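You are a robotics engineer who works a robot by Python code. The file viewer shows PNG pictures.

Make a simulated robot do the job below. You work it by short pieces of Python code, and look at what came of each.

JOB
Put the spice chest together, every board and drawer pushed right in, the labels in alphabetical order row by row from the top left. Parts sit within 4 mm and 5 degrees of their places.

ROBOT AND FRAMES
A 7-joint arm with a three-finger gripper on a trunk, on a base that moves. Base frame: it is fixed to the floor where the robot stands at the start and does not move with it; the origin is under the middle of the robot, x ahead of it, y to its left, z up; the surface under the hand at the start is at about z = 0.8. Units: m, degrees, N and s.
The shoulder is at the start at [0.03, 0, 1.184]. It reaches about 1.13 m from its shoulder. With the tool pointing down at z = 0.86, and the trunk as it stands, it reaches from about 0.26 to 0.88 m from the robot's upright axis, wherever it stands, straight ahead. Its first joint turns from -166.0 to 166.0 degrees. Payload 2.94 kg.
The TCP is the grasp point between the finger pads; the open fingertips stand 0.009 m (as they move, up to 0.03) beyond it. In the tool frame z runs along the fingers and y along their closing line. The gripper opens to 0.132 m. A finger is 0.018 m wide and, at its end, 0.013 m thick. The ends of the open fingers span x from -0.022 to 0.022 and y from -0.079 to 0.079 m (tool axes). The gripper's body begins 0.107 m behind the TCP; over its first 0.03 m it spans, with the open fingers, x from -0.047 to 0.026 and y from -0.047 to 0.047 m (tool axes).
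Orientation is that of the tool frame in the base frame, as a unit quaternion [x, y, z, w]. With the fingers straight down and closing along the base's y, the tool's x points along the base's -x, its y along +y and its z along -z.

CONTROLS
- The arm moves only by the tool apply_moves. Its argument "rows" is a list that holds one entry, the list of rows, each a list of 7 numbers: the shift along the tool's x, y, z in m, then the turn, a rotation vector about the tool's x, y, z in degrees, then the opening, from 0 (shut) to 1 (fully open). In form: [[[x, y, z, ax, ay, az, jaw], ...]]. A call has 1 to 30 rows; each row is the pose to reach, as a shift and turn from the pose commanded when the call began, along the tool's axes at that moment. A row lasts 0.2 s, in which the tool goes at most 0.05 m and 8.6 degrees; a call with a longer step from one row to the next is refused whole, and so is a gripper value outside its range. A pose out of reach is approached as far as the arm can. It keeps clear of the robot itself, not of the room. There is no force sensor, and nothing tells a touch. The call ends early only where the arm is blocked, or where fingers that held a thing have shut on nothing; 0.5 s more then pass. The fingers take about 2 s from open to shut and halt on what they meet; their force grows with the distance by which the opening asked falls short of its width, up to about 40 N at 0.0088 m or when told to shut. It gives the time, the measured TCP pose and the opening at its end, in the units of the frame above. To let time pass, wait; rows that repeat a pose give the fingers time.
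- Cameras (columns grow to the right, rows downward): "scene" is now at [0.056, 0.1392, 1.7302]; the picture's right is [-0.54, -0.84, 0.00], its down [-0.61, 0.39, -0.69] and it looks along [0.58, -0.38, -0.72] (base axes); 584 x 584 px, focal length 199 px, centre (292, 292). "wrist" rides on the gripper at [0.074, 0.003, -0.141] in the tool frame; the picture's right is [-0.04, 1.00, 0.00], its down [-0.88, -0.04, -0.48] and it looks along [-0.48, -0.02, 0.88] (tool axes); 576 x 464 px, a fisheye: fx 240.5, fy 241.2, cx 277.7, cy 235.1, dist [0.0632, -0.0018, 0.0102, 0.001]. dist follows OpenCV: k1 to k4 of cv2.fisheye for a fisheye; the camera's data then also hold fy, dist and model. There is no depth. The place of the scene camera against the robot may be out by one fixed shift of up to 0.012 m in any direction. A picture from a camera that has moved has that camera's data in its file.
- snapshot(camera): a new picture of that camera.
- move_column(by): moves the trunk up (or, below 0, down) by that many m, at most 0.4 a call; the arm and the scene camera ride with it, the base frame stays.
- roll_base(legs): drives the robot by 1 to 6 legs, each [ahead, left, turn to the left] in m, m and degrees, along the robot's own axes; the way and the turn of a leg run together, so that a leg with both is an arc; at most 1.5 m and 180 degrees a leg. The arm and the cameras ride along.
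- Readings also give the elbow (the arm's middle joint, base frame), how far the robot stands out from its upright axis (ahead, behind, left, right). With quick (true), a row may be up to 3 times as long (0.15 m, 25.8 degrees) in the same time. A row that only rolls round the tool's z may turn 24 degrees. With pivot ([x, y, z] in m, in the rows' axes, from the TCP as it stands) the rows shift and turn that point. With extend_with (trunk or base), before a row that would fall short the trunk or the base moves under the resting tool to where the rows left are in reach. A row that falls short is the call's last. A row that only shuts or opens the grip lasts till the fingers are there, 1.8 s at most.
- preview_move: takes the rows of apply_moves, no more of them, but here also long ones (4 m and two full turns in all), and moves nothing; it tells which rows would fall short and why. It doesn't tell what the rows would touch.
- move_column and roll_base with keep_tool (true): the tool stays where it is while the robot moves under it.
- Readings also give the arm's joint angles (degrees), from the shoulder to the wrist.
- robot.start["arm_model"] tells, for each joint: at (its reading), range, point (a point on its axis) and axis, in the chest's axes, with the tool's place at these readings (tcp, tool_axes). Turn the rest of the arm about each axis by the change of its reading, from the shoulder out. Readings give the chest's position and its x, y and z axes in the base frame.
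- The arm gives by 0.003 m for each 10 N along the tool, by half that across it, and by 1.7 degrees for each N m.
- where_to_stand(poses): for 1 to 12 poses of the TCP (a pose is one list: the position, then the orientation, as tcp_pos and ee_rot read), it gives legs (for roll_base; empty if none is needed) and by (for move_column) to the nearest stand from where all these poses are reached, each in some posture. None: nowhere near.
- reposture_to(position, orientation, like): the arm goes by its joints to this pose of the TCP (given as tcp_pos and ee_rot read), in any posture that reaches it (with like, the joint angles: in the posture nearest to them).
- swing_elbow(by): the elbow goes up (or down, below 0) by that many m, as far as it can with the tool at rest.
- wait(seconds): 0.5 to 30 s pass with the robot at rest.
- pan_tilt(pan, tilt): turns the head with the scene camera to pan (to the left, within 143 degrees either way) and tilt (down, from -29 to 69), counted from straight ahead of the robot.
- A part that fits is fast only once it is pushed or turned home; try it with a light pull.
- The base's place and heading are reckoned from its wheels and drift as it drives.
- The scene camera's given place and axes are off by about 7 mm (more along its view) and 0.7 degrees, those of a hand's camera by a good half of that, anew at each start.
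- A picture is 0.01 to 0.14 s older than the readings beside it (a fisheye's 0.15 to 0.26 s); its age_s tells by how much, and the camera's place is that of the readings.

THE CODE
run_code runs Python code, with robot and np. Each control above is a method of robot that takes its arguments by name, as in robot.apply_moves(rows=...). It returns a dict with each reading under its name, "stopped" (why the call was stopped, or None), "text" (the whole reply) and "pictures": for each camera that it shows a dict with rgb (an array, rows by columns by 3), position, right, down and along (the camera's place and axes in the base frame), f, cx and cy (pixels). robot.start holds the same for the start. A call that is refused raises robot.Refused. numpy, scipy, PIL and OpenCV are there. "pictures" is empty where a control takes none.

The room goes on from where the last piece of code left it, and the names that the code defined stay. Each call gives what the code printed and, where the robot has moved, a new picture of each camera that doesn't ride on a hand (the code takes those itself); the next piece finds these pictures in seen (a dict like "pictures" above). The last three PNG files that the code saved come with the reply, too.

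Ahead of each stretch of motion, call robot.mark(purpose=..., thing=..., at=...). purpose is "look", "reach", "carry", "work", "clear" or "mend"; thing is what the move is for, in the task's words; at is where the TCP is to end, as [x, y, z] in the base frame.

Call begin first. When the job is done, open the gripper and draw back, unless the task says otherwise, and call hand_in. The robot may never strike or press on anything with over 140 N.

Request:
begin()

```text
The code runs in /workdir/runs/start0.
time: 0.0
tcp_pos: [0.5334, -0.1217, 1.1326]
ee_rot: [0.0, 1.0, 0.0, 0.0]
width: 0.1321
joint angles: [13.8, 3.8, 20.1, 99.1, 0.0, 56.8, -13.9]
elbow: [0.1702, -0.0377, 1.5949]
trunk travel left (down, up): [-0.247, 0.293]
robot x, y, heading: [0.002, 0.0001, 0.1]
stands out: [0.591, 0.27, 0.271, 0.27]
chest position: [0.0046, 0.001, 1.1825]
chest axes: [[1.0, 0.0, -0.0038], [0.0, 1.0, -0.0001], [0.0038, 0.0001, 1.0]]
head pan, tilt: [-32.8, 46.1]
at 0 s; pictures: scene
```

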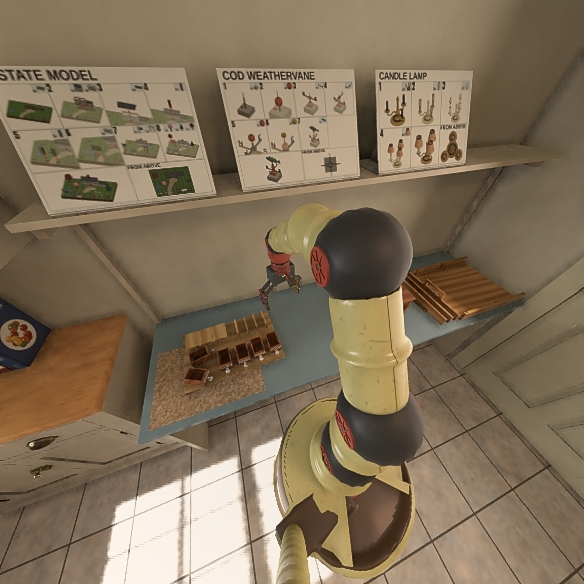

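```python
from PIL import Image
import cv2, os, json
print(os.getcwd())
print({k:v for k,v in robot.start.items() if k not in('pictures',)})
s=robot.snapshot(camera='scene'); w=robot.snapshot(camera='wrist')
for r in (s,w):
    for k,p in r['pictures'].items():
        print(k,{a:b for a,b in p.items() if a!='rgb'})
im=s['pictures']['scene']['rgb']
Image.fromarray(im).crop((130,270,330,450)).resize((1200,1080),Image.LANCZOS).save('a.png')
Image.fromarray(im).crop((370,220,550,350)).resize((1080,780),Image.LANCZOS).save('b.png')
Image.fromarray(w['pictures']['wrist']['rgb']).resize((1152,928),Image.LANCZOS).save('c.png')
```

```text
/workdir/runs/start0
{'stopped': None, 'text': 'time: 0.0\ntcp_pos: [0.5334, -0.1217, 1.1326]\nee_rot: [0.0, 1.0, 0.0, 0.0]\nwidth: 0.1321\njoint angles: [13.8, 3.8, 20.1, 99.1, 0.0, 56.8, -13.9]\nelbow: [0.1702, -0.0377, 1.5949]\ntrunk travel left (down, up): [-0.247, 0.293]\nrobot x, y, heading: [0.002, 0.0001, 0.1]\nstands out: [0.591, 0.27, 0.271, 0.27]\nchest position: [0.0046, 0.001, 1.1825]\nchest axes: [[1.0, 0.0, -0.0038], [0.0, 1.0, -0.0001], [0.0038, 0.0001, 1.0]]\nhead pan, tilt: [-32.8, 46.1]', 'time': 0.0, 'tcp_pos': [0.5334, -0.1217, 1.1326], 'ee_rot': [0.0, 1.0, 0.0, 0.0], 'width': 0.1321, 'joint angles': [13.8, 3.8, 20.1, 99.1, 0.0, 56.8, -13.9], 'elbow': [0.1702, -0.0377, 1.5949], 'trunk travel left (down, up)': [-0.247, 0.293], 'robot x, y, heading': [0.002, 0.0001, 0.1], 'stands out': [0.591, 0.27, 0.271, 0.27], 'chest position': [0.0046, 0.001, 1.1825], 'chest axes': [[1.0, 0.0, -0.0038], [0.0, 1.0, -0.0001], [0.0038, 0.0001, 1.0]], 'head pan, tilt': [-32.8, 46.1], 'arm_model': {'at': [13.84, 3.81, 20.13, 99.08, 0.04, 56.83, -13.86], 'range': [[-164.0, 164.0], [-84.0, 118.0], [-26.0, 95.0], [2.0, 147.0], [-164.0, 164.0],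 [-115.0, 115.0], [-172.0, 172.0]], 'point': [[0.0261, -0.0001, -0.1768], [0.0255, -0.0001, 0.0012], [0.039, -0.0037, 0.2243], [0.1633, -0.0345, 0.4123], [0.293, -0.0664, 0.3757], [0.5221, -0.1227, 0.2236], [0.5226, -0.1227, 0.1536]], 'axis': [[0.0038, 0.0001, -1.0], [0.2392, 0.971, 0.001], [0.2392, 0.971, 0.001], [0.2392, 0.971, 0.001], [0.8163, -0.2005, -0.5418], [0.2396, 0.9709, 0.0017], [0.0066, 0.0001, -1.0]], 'slides': [False, False, False, False, False, False, False], 'tcp': [0.5239, -0.1227, -0.0444], 'tool_axes': [[-1.0, 0.0, -0.0066], [0.0, 1.0, 0.0001], [0.0066, 0.0001, -1.0]]}}
scene {'position': array([0.056 , 0.1392, 1.7302]), 'right': array([-0.5412, -0.8409,  0.0022]), 'down': array([-0.6087,  0.39  , -0.6909]), 'along': array([ 0.5801, -0.3753, -0.7229]), 'f': 198.7, 'cx': 292.0, 'cy': 292.0, 'age_s': 0.035}
wrist {'position': array([ 0.4592, -0.119 ,  1.2732]), 'right': array([4.320e-02, 9.991e-01, 9.000e-04]), 'down': array([ 0.8789, -0.0385,  0.4754]), 'along': array([ 0.4751, -0.0198, -0.8798]), 'f': 240.5, 'cx': 277.7, 'cy': 235.1, 'fy': 241.2, 'dist': array([ 0.0632, -0.0018,  0.0102,  0.001 ]), 'model': 'fisheye', 'age_s': 0.248}
at 0 s; pictures: a.png, b.png, c.png
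```

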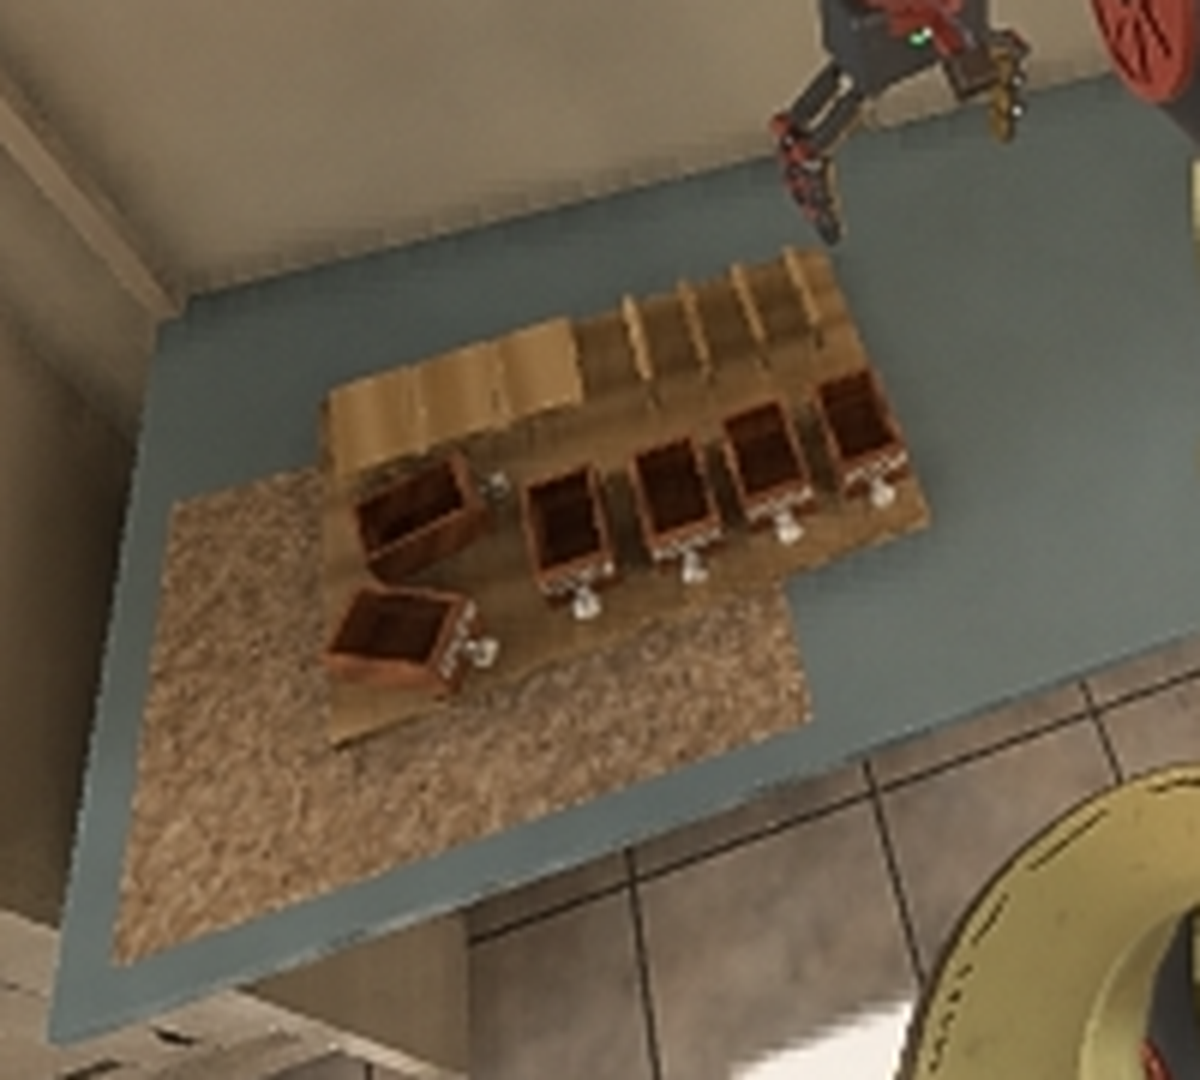

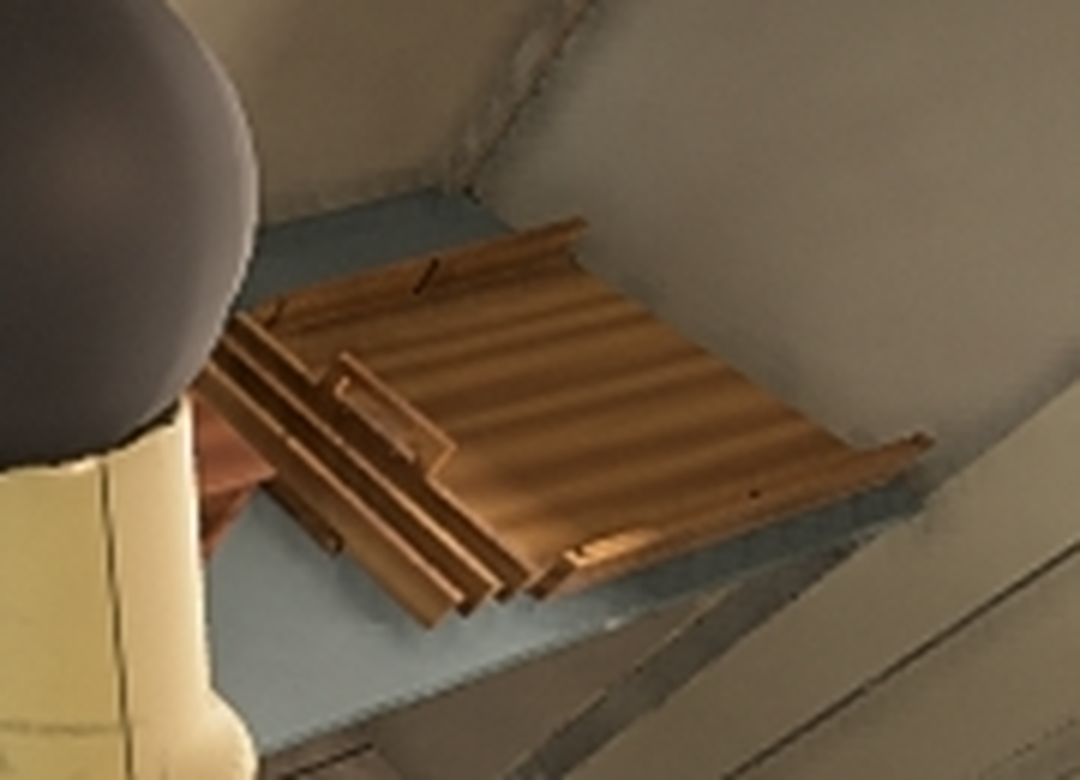

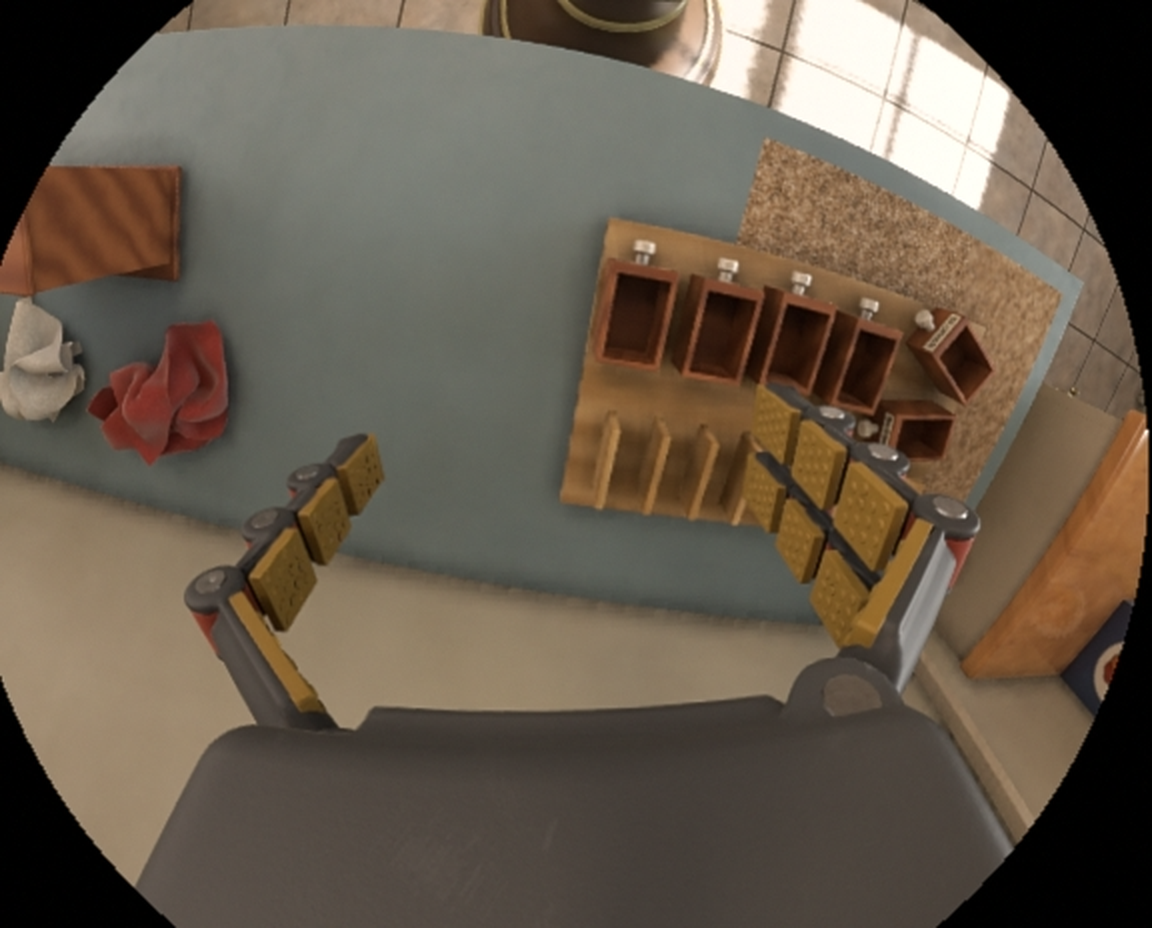

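```python
from scipy.spatial.transform import Rotation as Rot, Slerp
import pickle
def proj(p,P):
    P=np.atleast_2d(np.asarray(P,float)); d=P-p['position']
    x=d@p['right']; y=d@p['down']; z=d@p['along']
    if p.get('model')=='fisheye':
        r=np.hypot(x,y); th=np.arctan2(r,z); k=p['dist']
        td=th*(1+k[0]*th**2+k[1]*th**4+k[2]*th**6+k[3]*th**8)
        s=td/np.maximum(r,1e-9)
        return np.stack([p['cx']+p['f']*x*s,p['cy']+p['fy']*y*s],-1)
    z=np.where(z>1e-3,z,1e-3)
    return np.stack([p['cx']+p['f']*x/z,p['cy']+p['f']*y/z],-1)
def ray(p,u,v):
    if p.get('model')=='fisheye':
        a=(u-p['cx'])/p['f']; b=(v-p['cy'])/p['fy']; td=np.hypot(a,b); k=p['dist']; th=td
        for _ in range(30):
            f=th*(1+k[0]*th**2+k[1]*th**4+k[2]*th**6+k[3]*th**8)-td
            df=1+3*k[0]*th**2+5*k[1]*th**4+7*k[2]*th**6+9*k[3]*th**8
            th-=f/df
        s=np.sin(th)/max(td,1e-9); d=a*s*p['right']+b*s*p['down']+np.cos(th)*p['along']
    else:
        d=(u-p['cx'])/p['f']*p['right']+(v-p['cy'])/p['f']*p['down']+p['along']
    return d/np.linalg.norm(d)
def onz(p,u,v,z):
    d=ray(p,u,v); return p['position']+d*(z-p['position'][2])/d[2]
def tri(obs):
    A=np.zeros((3,3)); b=np.zeros(3)
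    for p,u,v in obs:
        d=ray(p,u,v); M=np.eye(3)-np.outer(d,d); A+=M; b+=M@p['position']
    X=np.linalg.solve(A,b)
    return X,[np.round(proj(p,X)[0]-[u,v],1) for p,u,v in obs]
def topview(p,xr,yr,z,res=0.001,grid=0.05):
    xs=np.arange(xr[1],xr[0],-res); ys=np.arange(yr[1],yr[0],-res)
    X,Y=np.meshgrid(xs,ys,indexing='ij')
    uv=proj(p,np.stack([X.ravel(),Y.ravel(),np.full(X.size,z)],1)).astype(np.float32)
    im=cv2.remap(p['rgb'],uv[:,0].reshape(X.shape),uv[:,1].reshape(X.shape),cv2.INTER_CUBIC)
    if grid:
        ov=im.copy()
        for gx in np.arange(np.ceil(xr[0]/grid)*grid,xr[1],grid):
            r=int(round((xr[1]-gx)/res)); cv2.line(ov,(0,r),(im.shape[1],r),(0,255,255),1); cv2.putText(im,'%.2f'%gx,(2,r-2),0,0.4,(255,255,0),1);cv2.putText(ov,'%.2f'%gx,(2,r-2),0,0.4,(255,255,0),1)
        for gy in np.arange(np.ceil(yr[0]/grid)*grid,yr[1],grid):
            c=int(round((yr[1]-gy)/res)); cv2.line(ov,(c,0),(c,im.shape[0]),(0,255,255),1); cv2.putText(im,'%.2f'%gy,(c+2,12),0,0.4,(255,255,0),1);cv2.putText(ov,'%.2f'%gy,(c+2,12),0,0.4,(255,255,0),1)
        im=cv2.addWeighted(im,0.75,ov,0.25,0)
    return im
def save(im,n): Image.fromarray(im).save(n)
def crop(p,u0,v0,u1,v1,k=6,n='a.png',pts=None,segs=None,tick=10,gain=1.0):
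    im=p['rgb'][v0:v1,u0:u1]
    if gain!=1: im=(255*(im/255.)**(1/gain)).astype(np.uint8)
    im=cv2.resize(im,None,fx=k,fy=k,interpolation=cv2.INTER_CUBIC)
    f=lambda u,v:(int(round((u-u0+.5)*k-.5)),int(round((v-v0+.5)*k-.5)))
    for u in range((u0//tick+1)*tick,u1,tick):
        x=f(u,0)[0]; cv2.line(im,(x,0),(x,8),(255,255,0),1); cv2.putText(im,str(u),(x-12,20),0,0.38,(255,255,0),1)
    for v in range((v0//tick+1)*tick,v1,tick):
        y=f(0,v)[1]; cv2.line(im,(0,y),(8,y),(255,255,0),1); cv2.putText(im,str(v),(10,y+4),0,0.38,(255,255,0),1)
    if pts is not None:
        for uv in proj(p,pts): cv2.circle(im,f(*uv),3,(0,255,0),1)
    if segs is not None:
        for a,b in segs:
            uv=proj(p,np.linspace(a,b,12))
            for i in range(11): cv2.line(im,f(*uv[i]),f(*uv[i+1]),(0,255,0),1,cv2.LINE_AA)
    save(im,n)
S0=s['pictures']['scene']; W0=w['pictures']['wrist']
save(topview(S0,(0.1,0.95),(-1.3,0.6),0.8,0.0015,0.1),'a.png')
save(topview(W0,(0.1,0.95),(-1.0,0.6),0.8,0.00125,0.1),'b.png')
crop(W0,270,90,520,280,5,'c.png')
```

```text
at 0 s; pictures: a.png, b.png, c.png
```

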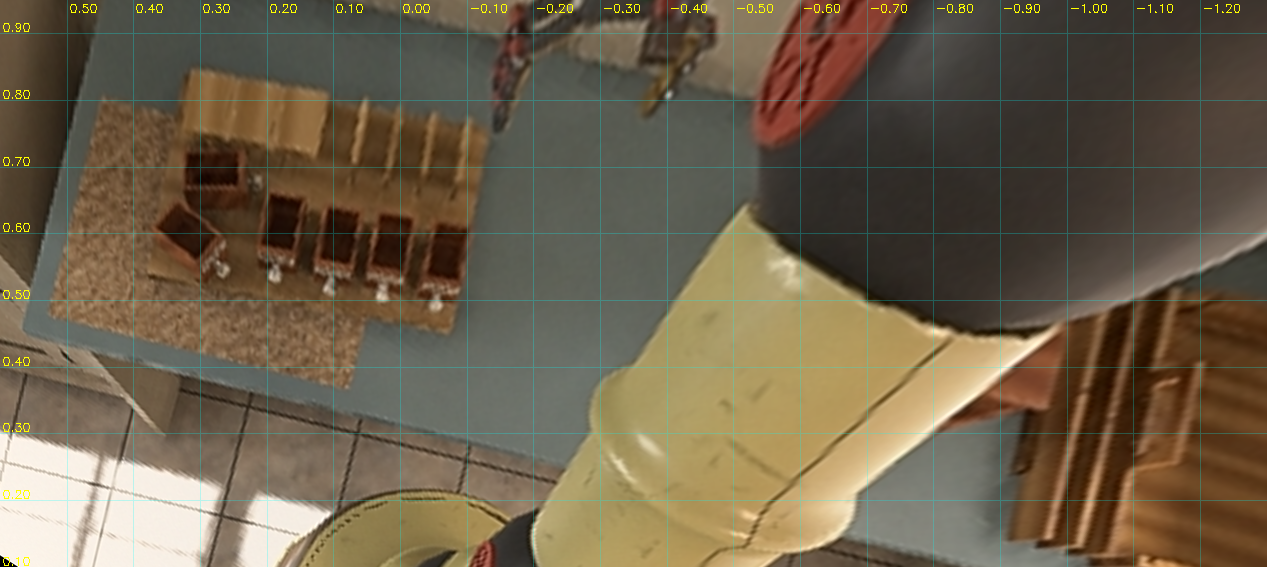

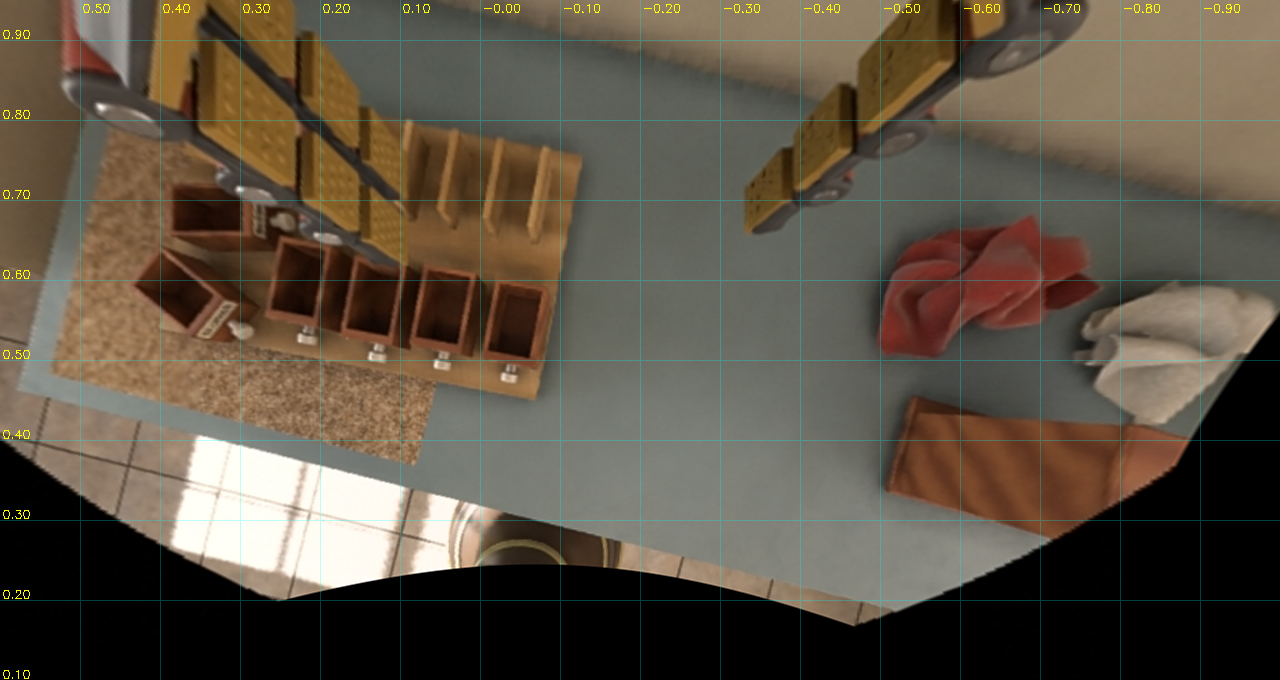

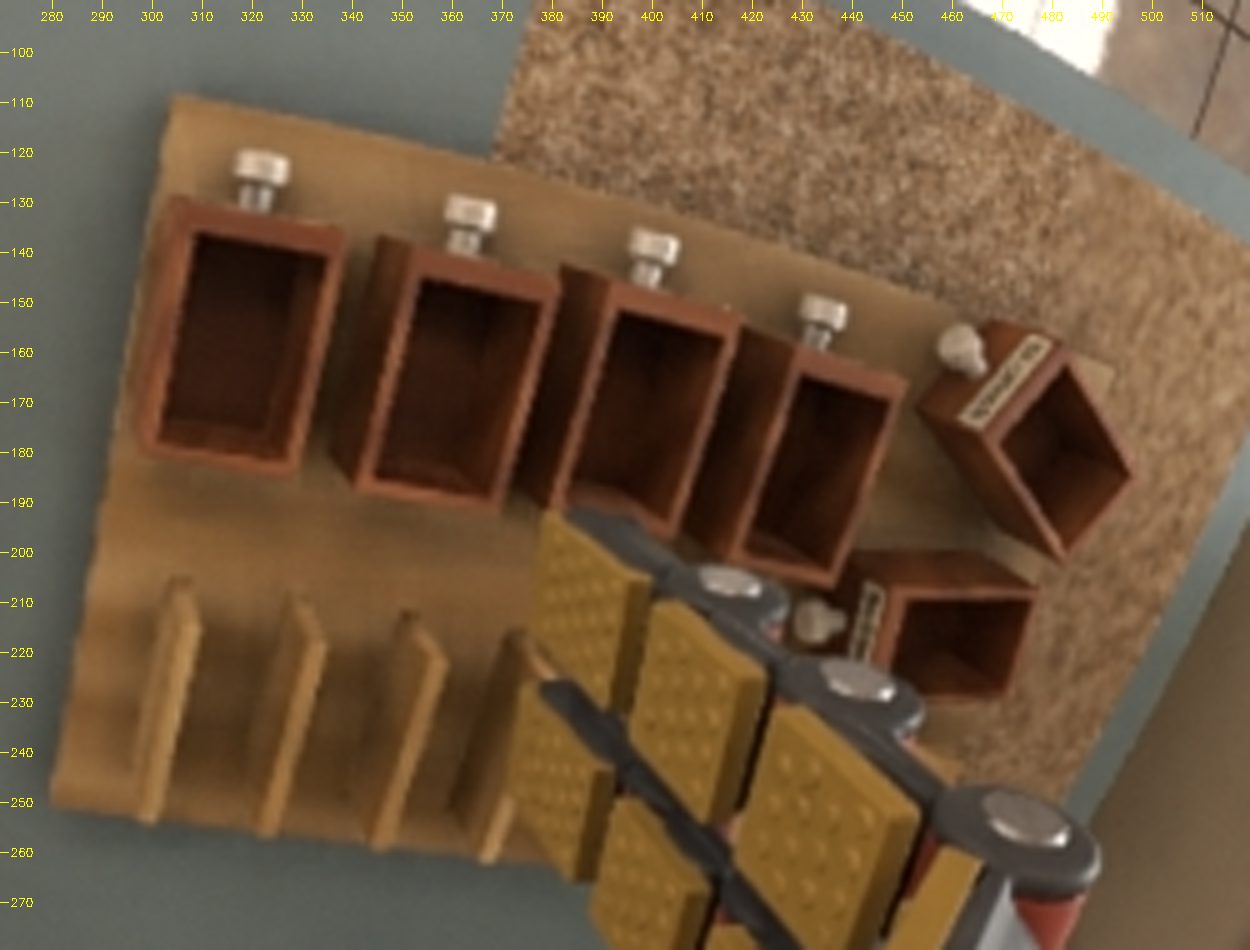

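```python
crop(W0,0,60,140,250,6,'a.png',gain=1.3)
crop(S0,175,300,295,395,10,'b.png',gain=1.3)
crop(S0,380,245,460,335,10,'c.png',gain=1.3)
```

```text
at 0 s; pictures: a.png, b.png, c.png
```

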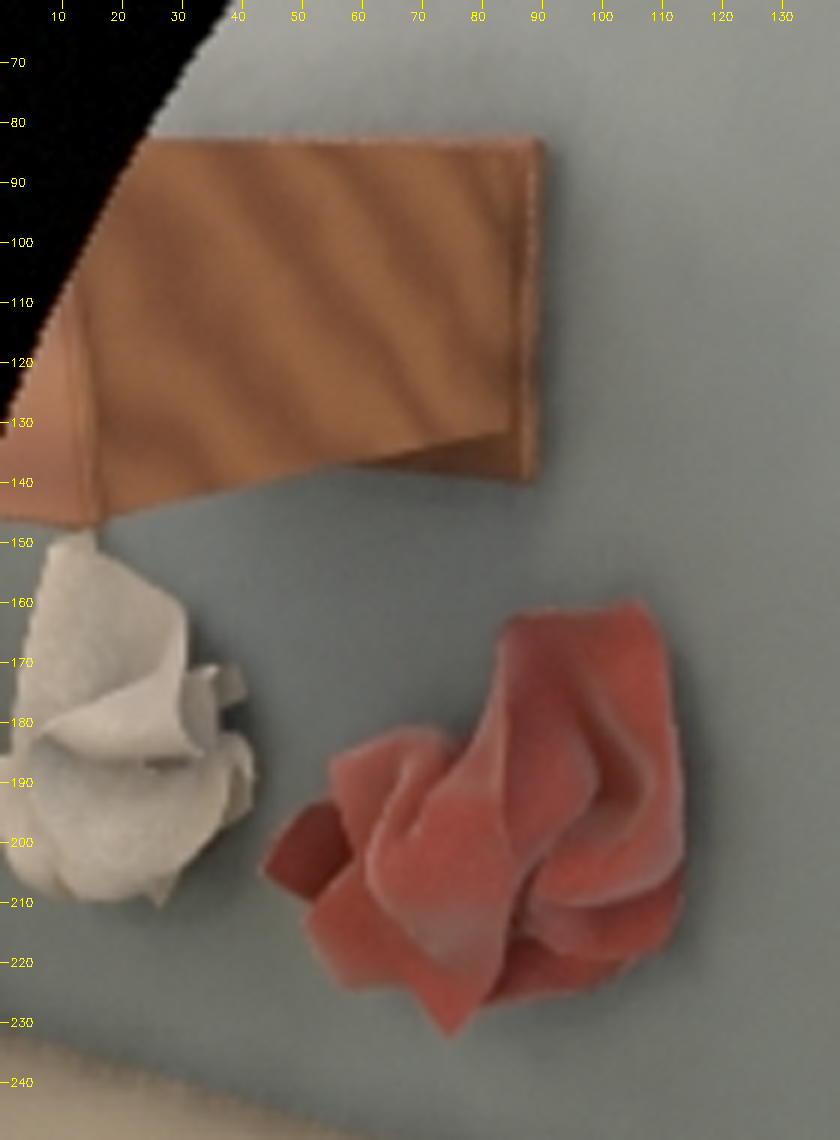

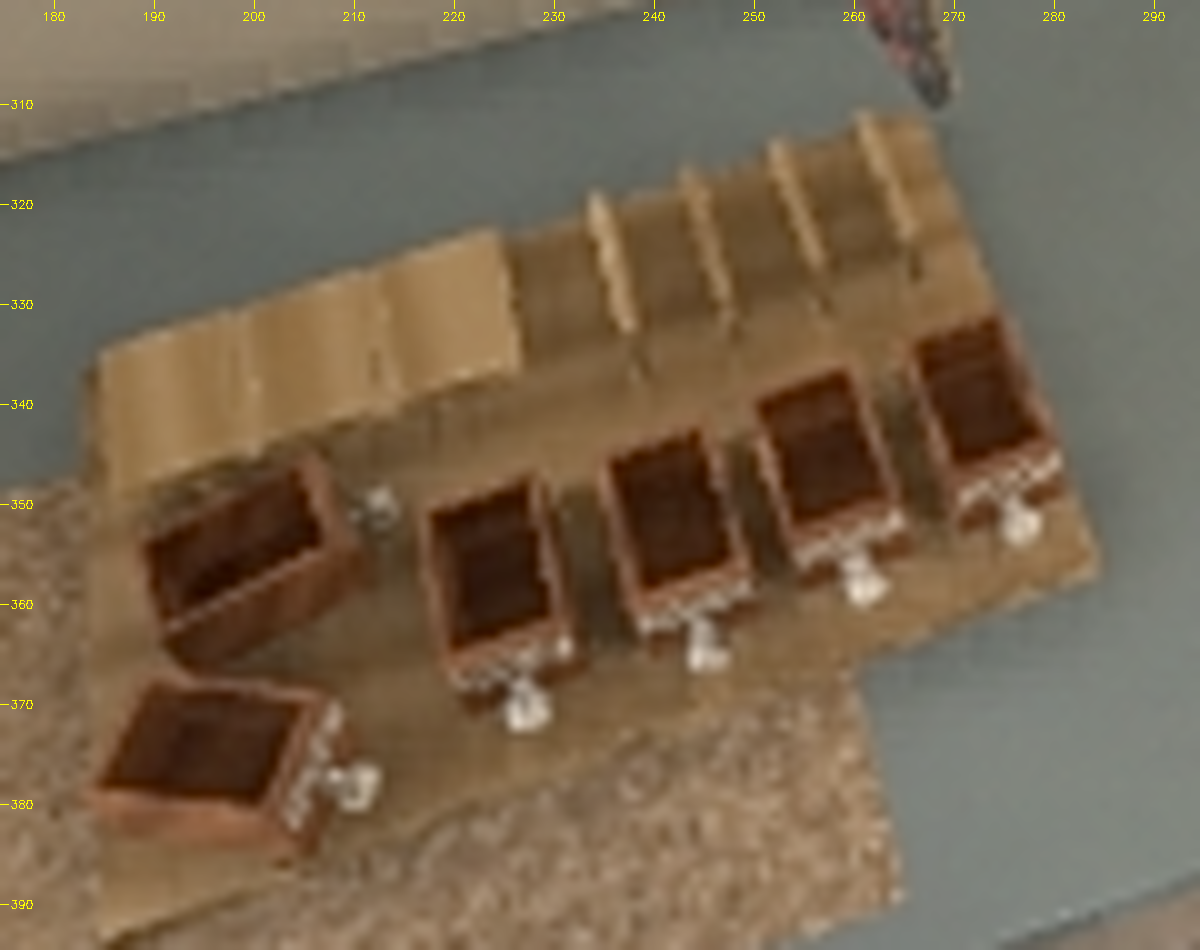

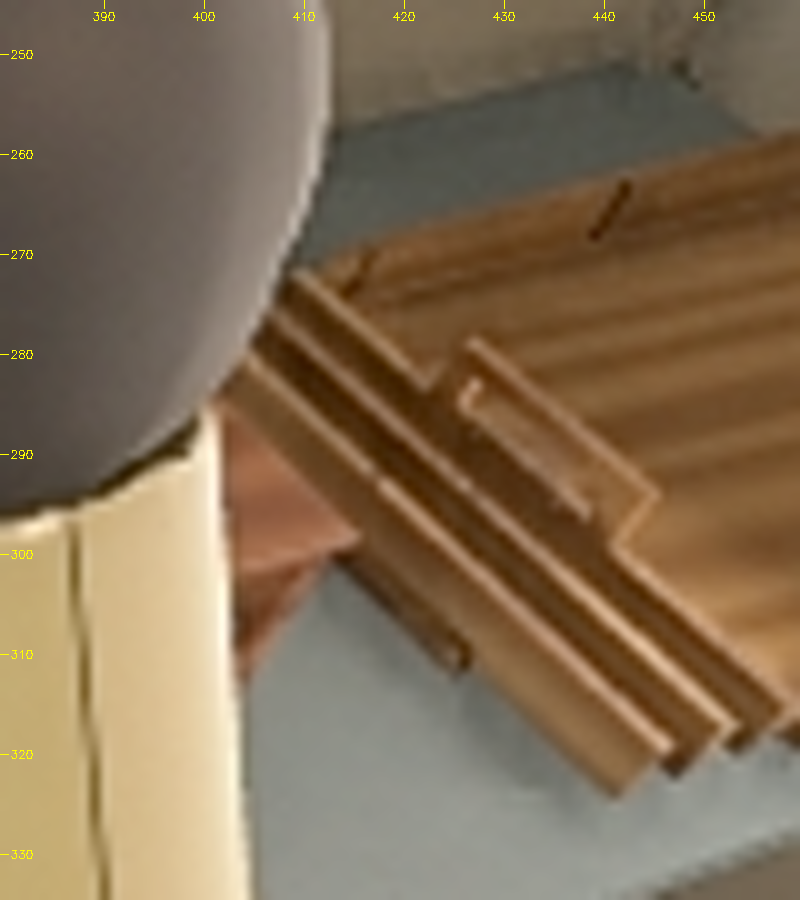

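```python
from scipy.optimize import least_squares
AM=robot.start['arm_model']; Q0=np.array(AM['at']); PT=np.array(AM['point']); AX=np.array(AM['axis']); AX/=np.linalg.norm(AX,axis=1)[:,None]; RG=np.array(AM['range'])
last=robot.start
def fk(q,rd=None,allp=False):
    rd=rd or last
    R=np.eye(3); t=np.zeros(3); pts=[]
    for i in range(7):
        pts.append(R@PT[i]+t)
        Ri=Rot.from_rotvec(AX[i]*np.radians(q[i]-Q0[i])).as_matrix()
        t=t+R@(PT[i]-Ri@PT[i]); R=R@Ri
    C=np.array(rd['chest axes']).T; c=np.array(rd['chest position'])
    p=C@(R@np.array(AM['tcp'])+t)+c; Rt=C@R@np.array(AM['tool_axes']).T
    if allp: return p,Rt,np.array([C@x+c for x in pts])
    return p,Rt
print(fk(Q0))
def ik(p,R,q0,w=1e-4):
    q0=np.clip(np.array(q0,float),RG[:,0]+.01,RG[:,1]-.01)
    def f(q):
        pp,RR=fk(q); return np.r_[(pp-p)*10,Rot.from_matrix(RR@R.as_matrix().T).as_rotvec(),w*(q-q0)]
    r=least_squares(f,q0,bounds=(RG[:,0],RG[:,1])); return r.x,np.linalg.norm(r.fun[:6])
def ori(yaw,tilt,roll=0):
    # tilt 0: straight down, 90: level, pointing along yaw; roll about tool z
    return Rot.from_euler('z',yaw,degrees=True)*Rot.from_euler('y',-tilt,degrees=True)*Rot.from_quat([0,1,0,0])*Rot.from_euler('z',roll,degrees=True)
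def trace(way,q,n=12):
    out=[]
    for (p0,R0),(p1,R1) in zip(way[:-1],way[1:]):
        sl=Slerp([0,1],Rot.concatenate([R0,R1])); em=0
        for t in np.linspace(0,1,n)[1:]:
            q,e=ik(np.array(p0)*(1-t)+np.array(p1)*t,sl(t),q); em=max(em,e)
        print(np.round(p1,3),np.round(q),round(em,4)); out.append(q)
    return out
np.set_printoptions(suppress=True,precision=4,linewidth=150)
for roll in (90,-90):
    print(roll,ori(-10.6,90,roll).as_matrix().T)
    trace([([0.5334,-0.1217,1.1326],ori(0,0)),([0.58,0.22,1.02],ori(-10.6,60,roll)),([0.70,0.22,0.92],ori(-10.6,90,roll)),([0.6,0.2,1.0],ori(-10.6,90,roll)),([0.48,-0.35,1.0],ori(-13,90,roll)),([0.2,-0.6,0.95],ori(-13,90,roll)),([0.31,-0.62,0.87],ori(-13,90,roll))],Q0)
```

```text
(array([ 0.52833128, -0.12170444,  1.13612145]), array([[-1.00002508e+00,  3.80000000e-07,  2.80000000e-03],
       [-6.60000000e-07,  1.00000001e+00,  0.00000000e+00],
       [-2.80000000e-03,  0.00000000e+00, -1.00002509e+00]]))
90 [[ 0.184   0.9829 -0.    ]
 [ 0.      0.      1.    ]
 [ 0.9829 -0.184  -0.    ]]
[0.58 0.22 1.02] [-39. -19.  79.  84.  75. -43.  50.] 0.0001
[0.7  0.22 0.92] [-33.  21.  90.  44.  47. -72.  72.] 0.0
[0.6 0.2 1. ] [-39.  -6.  95.  69.  52. -76.  73.] 0.0
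[ 0.48 -0.35  1.  ] [ 57.  -6.  90.  82. -45. -79. 100.] 0.0
[ 0.2  -0.6   0.95] [100.  28.  74.  49. -87. -88. 118.] 0.0
[ 0.31 -0.62  0.87] [ 88.  43.  71.  40. -77. -83. 116.] 0.0
-90 [[-0.184  -0.9829 -0.    ]
 [-0.      0.     -1.    ]
 [ 0.9829 -0.184  -0.    ]]
[0.58 0.22 1.02] [ -39.  -12.   70.   91. -108.   44.   55.] 0.0
[0.7  0.22 0.92] [ -33.   24.   81.   54. -134.   75.   75.] 0.0
[0.6 0.2 1. ] [ -39.    0.   86.   75. -129.   78.   76.] 0.0
[ 0.48 -0.35  1.  ] [  30.  -16.   95.   87. -164.   74.   86.] 0.5715
[ 0.2  -0.6   0.95] [  67.  -10.   95.   75. -164.   59.   77.] 1.2042
[ 0.31 -0.62  0.87] [  59.   16.   95.   52. -164.   67.   82.] 1.1915
at 0 s; pictures: none, as the robot has not moved
```

```python
pT=np.array([0.56,0.243,1.0]); RT=ori(-10.6,80,90)
q,e=ik(pT,RT,[-39,-6,85,80,52,-76,73]); print(q,e)
for t in np.linspace(0,1,9):
    p,R,pts=fk(Q0*(1-t)+q*t,allp=True); print(np.round(p,3),np.round(pts[5],3),np.round(pts[3],3))
qT=q
```

```text
[-47.048   -5.3035  82.5233  81.2092  62.8666 -69.1911  70.5918] 1.3561010855550621e-05
[ 0.528 -0.122  1.136] [ 0.528 -0.122  1.404] [ 0.169 -0.033  1.594]
[ 0.597 -0.037  1.099] [ 0.54  -0.055  1.36 ] [ 0.189 -0.016  1.578]
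[0.646 0.047 1.072] [0.539 0.013 1.315] [0.204 0.005 1.56 ]
[0.674 0.121 1.05 ] [0.526 0.079 1.27 ] [0.214 0.03  1.539]
[0.684 0.18  1.033] [0.499 0.141 1.224] [0.218 0.057 1.517]
[0.675 0.222 1.018] [0.462 0.195 1.178] [0.215 0.084 1.493]
[0.65  0.245 1.007] [0.414 0.239 1.133] [0.206 0.11  1.468]
[0.611 0.251 1.   ] [0.36  0.272 1.089] [0.191 0.133 1.442]
[0.56  0.243 1.   ] [0.301 0.292 1.047] [0.171 0.152 1.415]
at 0 s; pictures: none, as the robot has not moved
```

```python
robot.mark(purpose='reach',thing='shelf board',at=[0.70,0.22,0.88])
last=robot.reposture_to(position=pT.tolist(),orientation=RT.as_quat().tolist(),like=qT.tolist())
print(last['text'])
cmd=[pT.copy(),RT,1.0]
PICS={}
def snap(name,cam='wrist'):
    r=robot.snapshot(camera=cam); p=dict(r['pictures'][cam])
    src=r if 'tcp_pos' in r else last
    p['tcp']=np.array(src['tcp_pos']); p['quat']=np.array(src['ee_rot']); p['width']=src['width']; p['q']=src.get('joint angles')
    PICS[name]=p; pickle.dump(PICS,open('pics.pkl','wb')); return p
W0=dict(W0); W0['tcp']=np.array(robot.start['tcp_pos']); W0['quat']=np.array(robot.start['ee_rot']); PICS['W0']=W0; PICS['S0']=S0
W1=snap('W1'); S1=snap('S1','scene')
crop(W1,0,0,576,464,2,'a.png',tick=50)
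crop(S1,340,240,450,350,9,'b.png',gain=1.3)
```

```text
time: 4.5
tcp_pos: [0.5602, 0.2424, 1.0004]
ee_rot: [0.588, 0.492, 0.409, 0.496]
width: 0.1321
joint angles: [-47.1, -0.2, 74.0, 88.1, 61.7, -70.9, 73.8]
elbow: [0.1822, 0.1665, 1.4297]
trunk travel left (down, up): [-0.247, 0.293]
robot x, y, heading: [0.002, 0.0001, 0.1]
stands out: [0.586, 0.27, 0.366, 0.27]
chest position: [0.0039, 0.0041, 1.1829]
chest axes: [[1.0, 0.0, -0.0029], [0.0, 1.0, -0.0029], [0.0029, 0.0029, 1.0]]
head pan, tilt: [-32.8, 46.1]
at 5 s; pictures: scene, a.png, b.png
```

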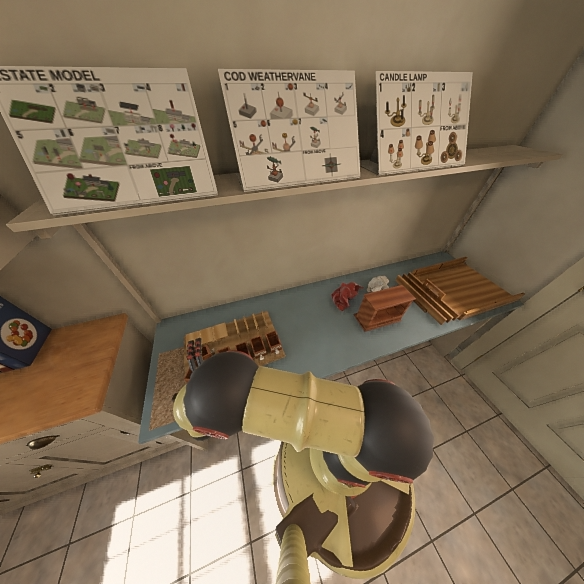

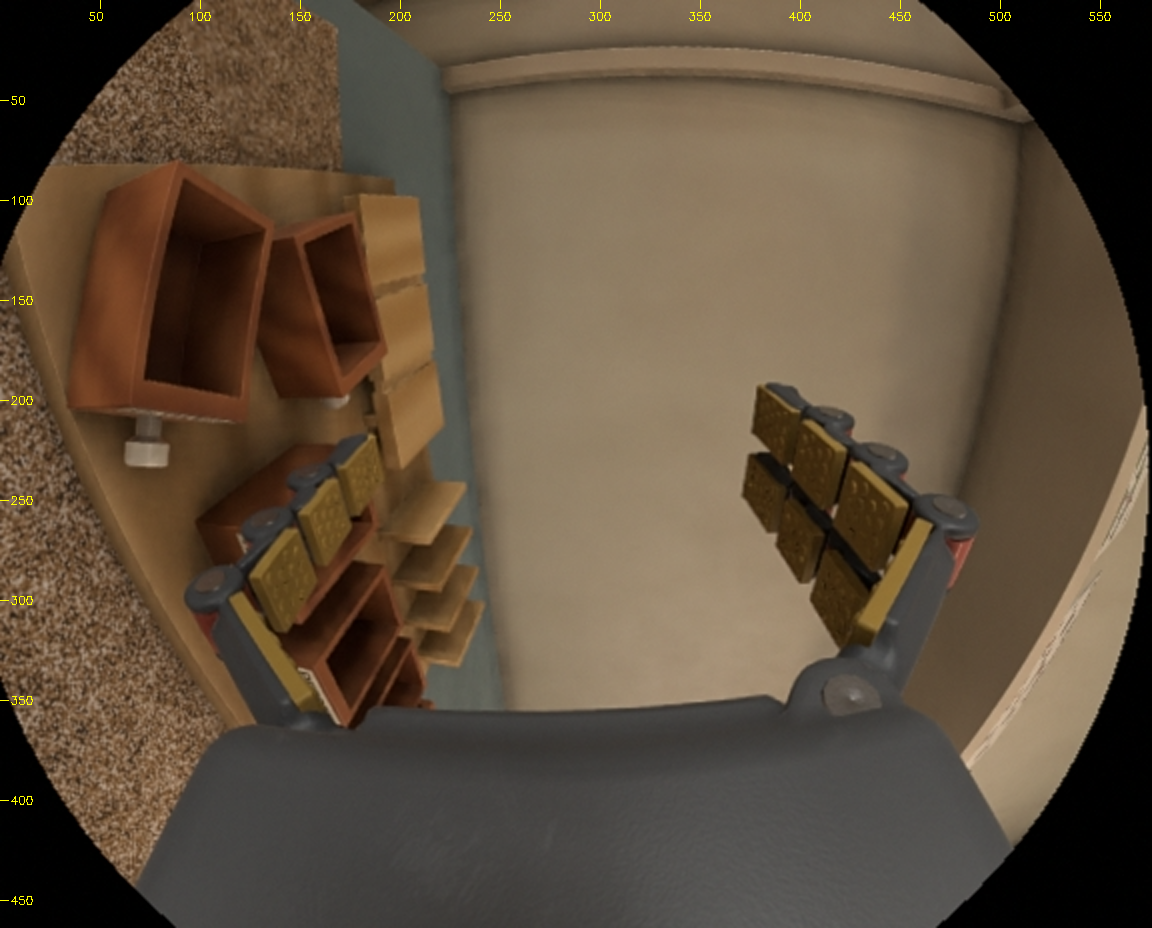

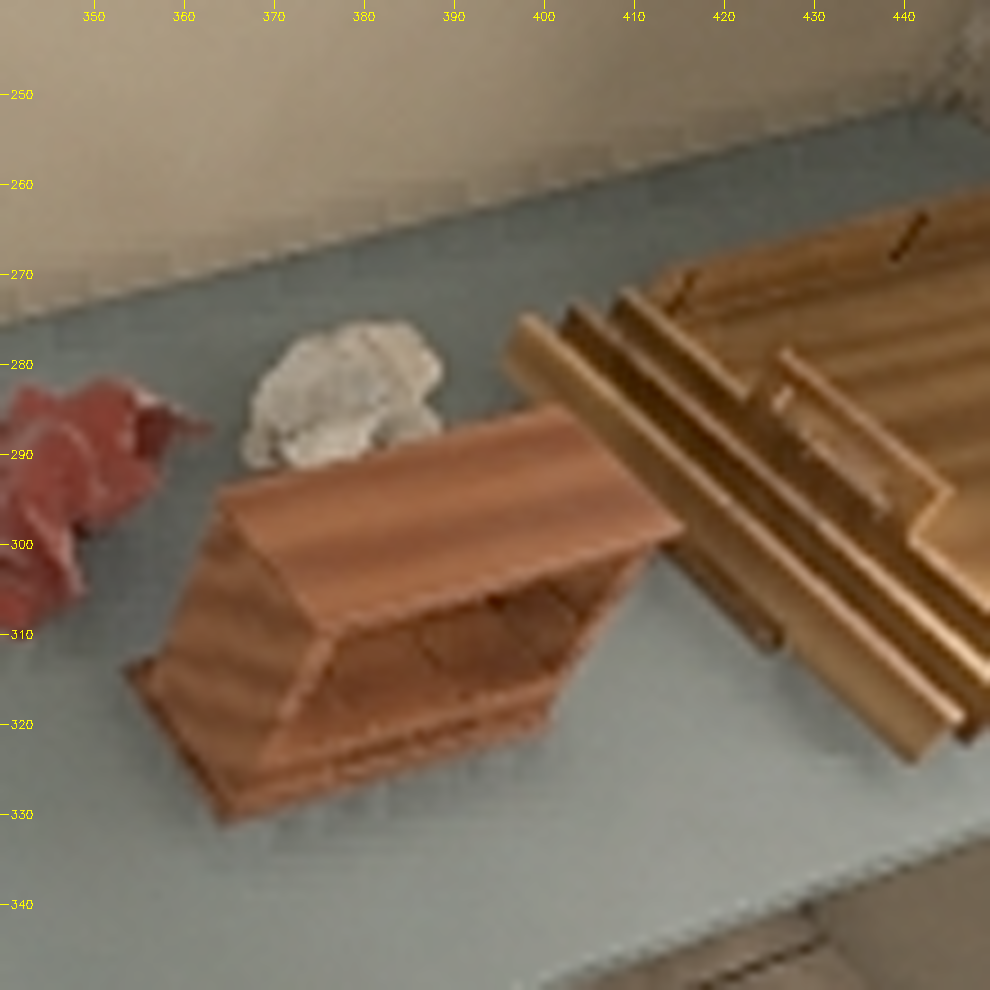

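```python
crop(W1,155,80,245,245,7,'a.png',gain=1.3)
crop(W1,20,70,200,245,6,'b.png',gain=1.3)
crop(W1,135,225,255,370,7,'c.png',gain=1.3)
print({k:v for k,v in W1.items() if k!='rgb'})
```

```text
{'position': array([0.4376, 0.3404, 1.0268]), 'right': array([ 0.1641, -0.0694,  0.984 ]), 'down': array([-0.6279, -0.7768,  0.0498]), 'along': array([ 0.7609, -0.626 , -0.1709]), 'f': 240.5, 'cx': 277.7, 'cy': 235.1, 'fy': 241.2, 'dist': array([ 0.0632, -0.0018,  0.0102,  0.001 ]), 'model': 'fisheye', 'age_s': 0.247, 'tcp': array([0.5602, 0.2424, 1.0004]), 'quat': array([0.588, 0.492, 0.409, 0.496]), 'width': 0.1321, 'q': [-47.1, -0.2, 74.0, 88.1, 61.7, -70.9, 73.8]}
at 5 s; pictures: a.png, b.png, c.png
```

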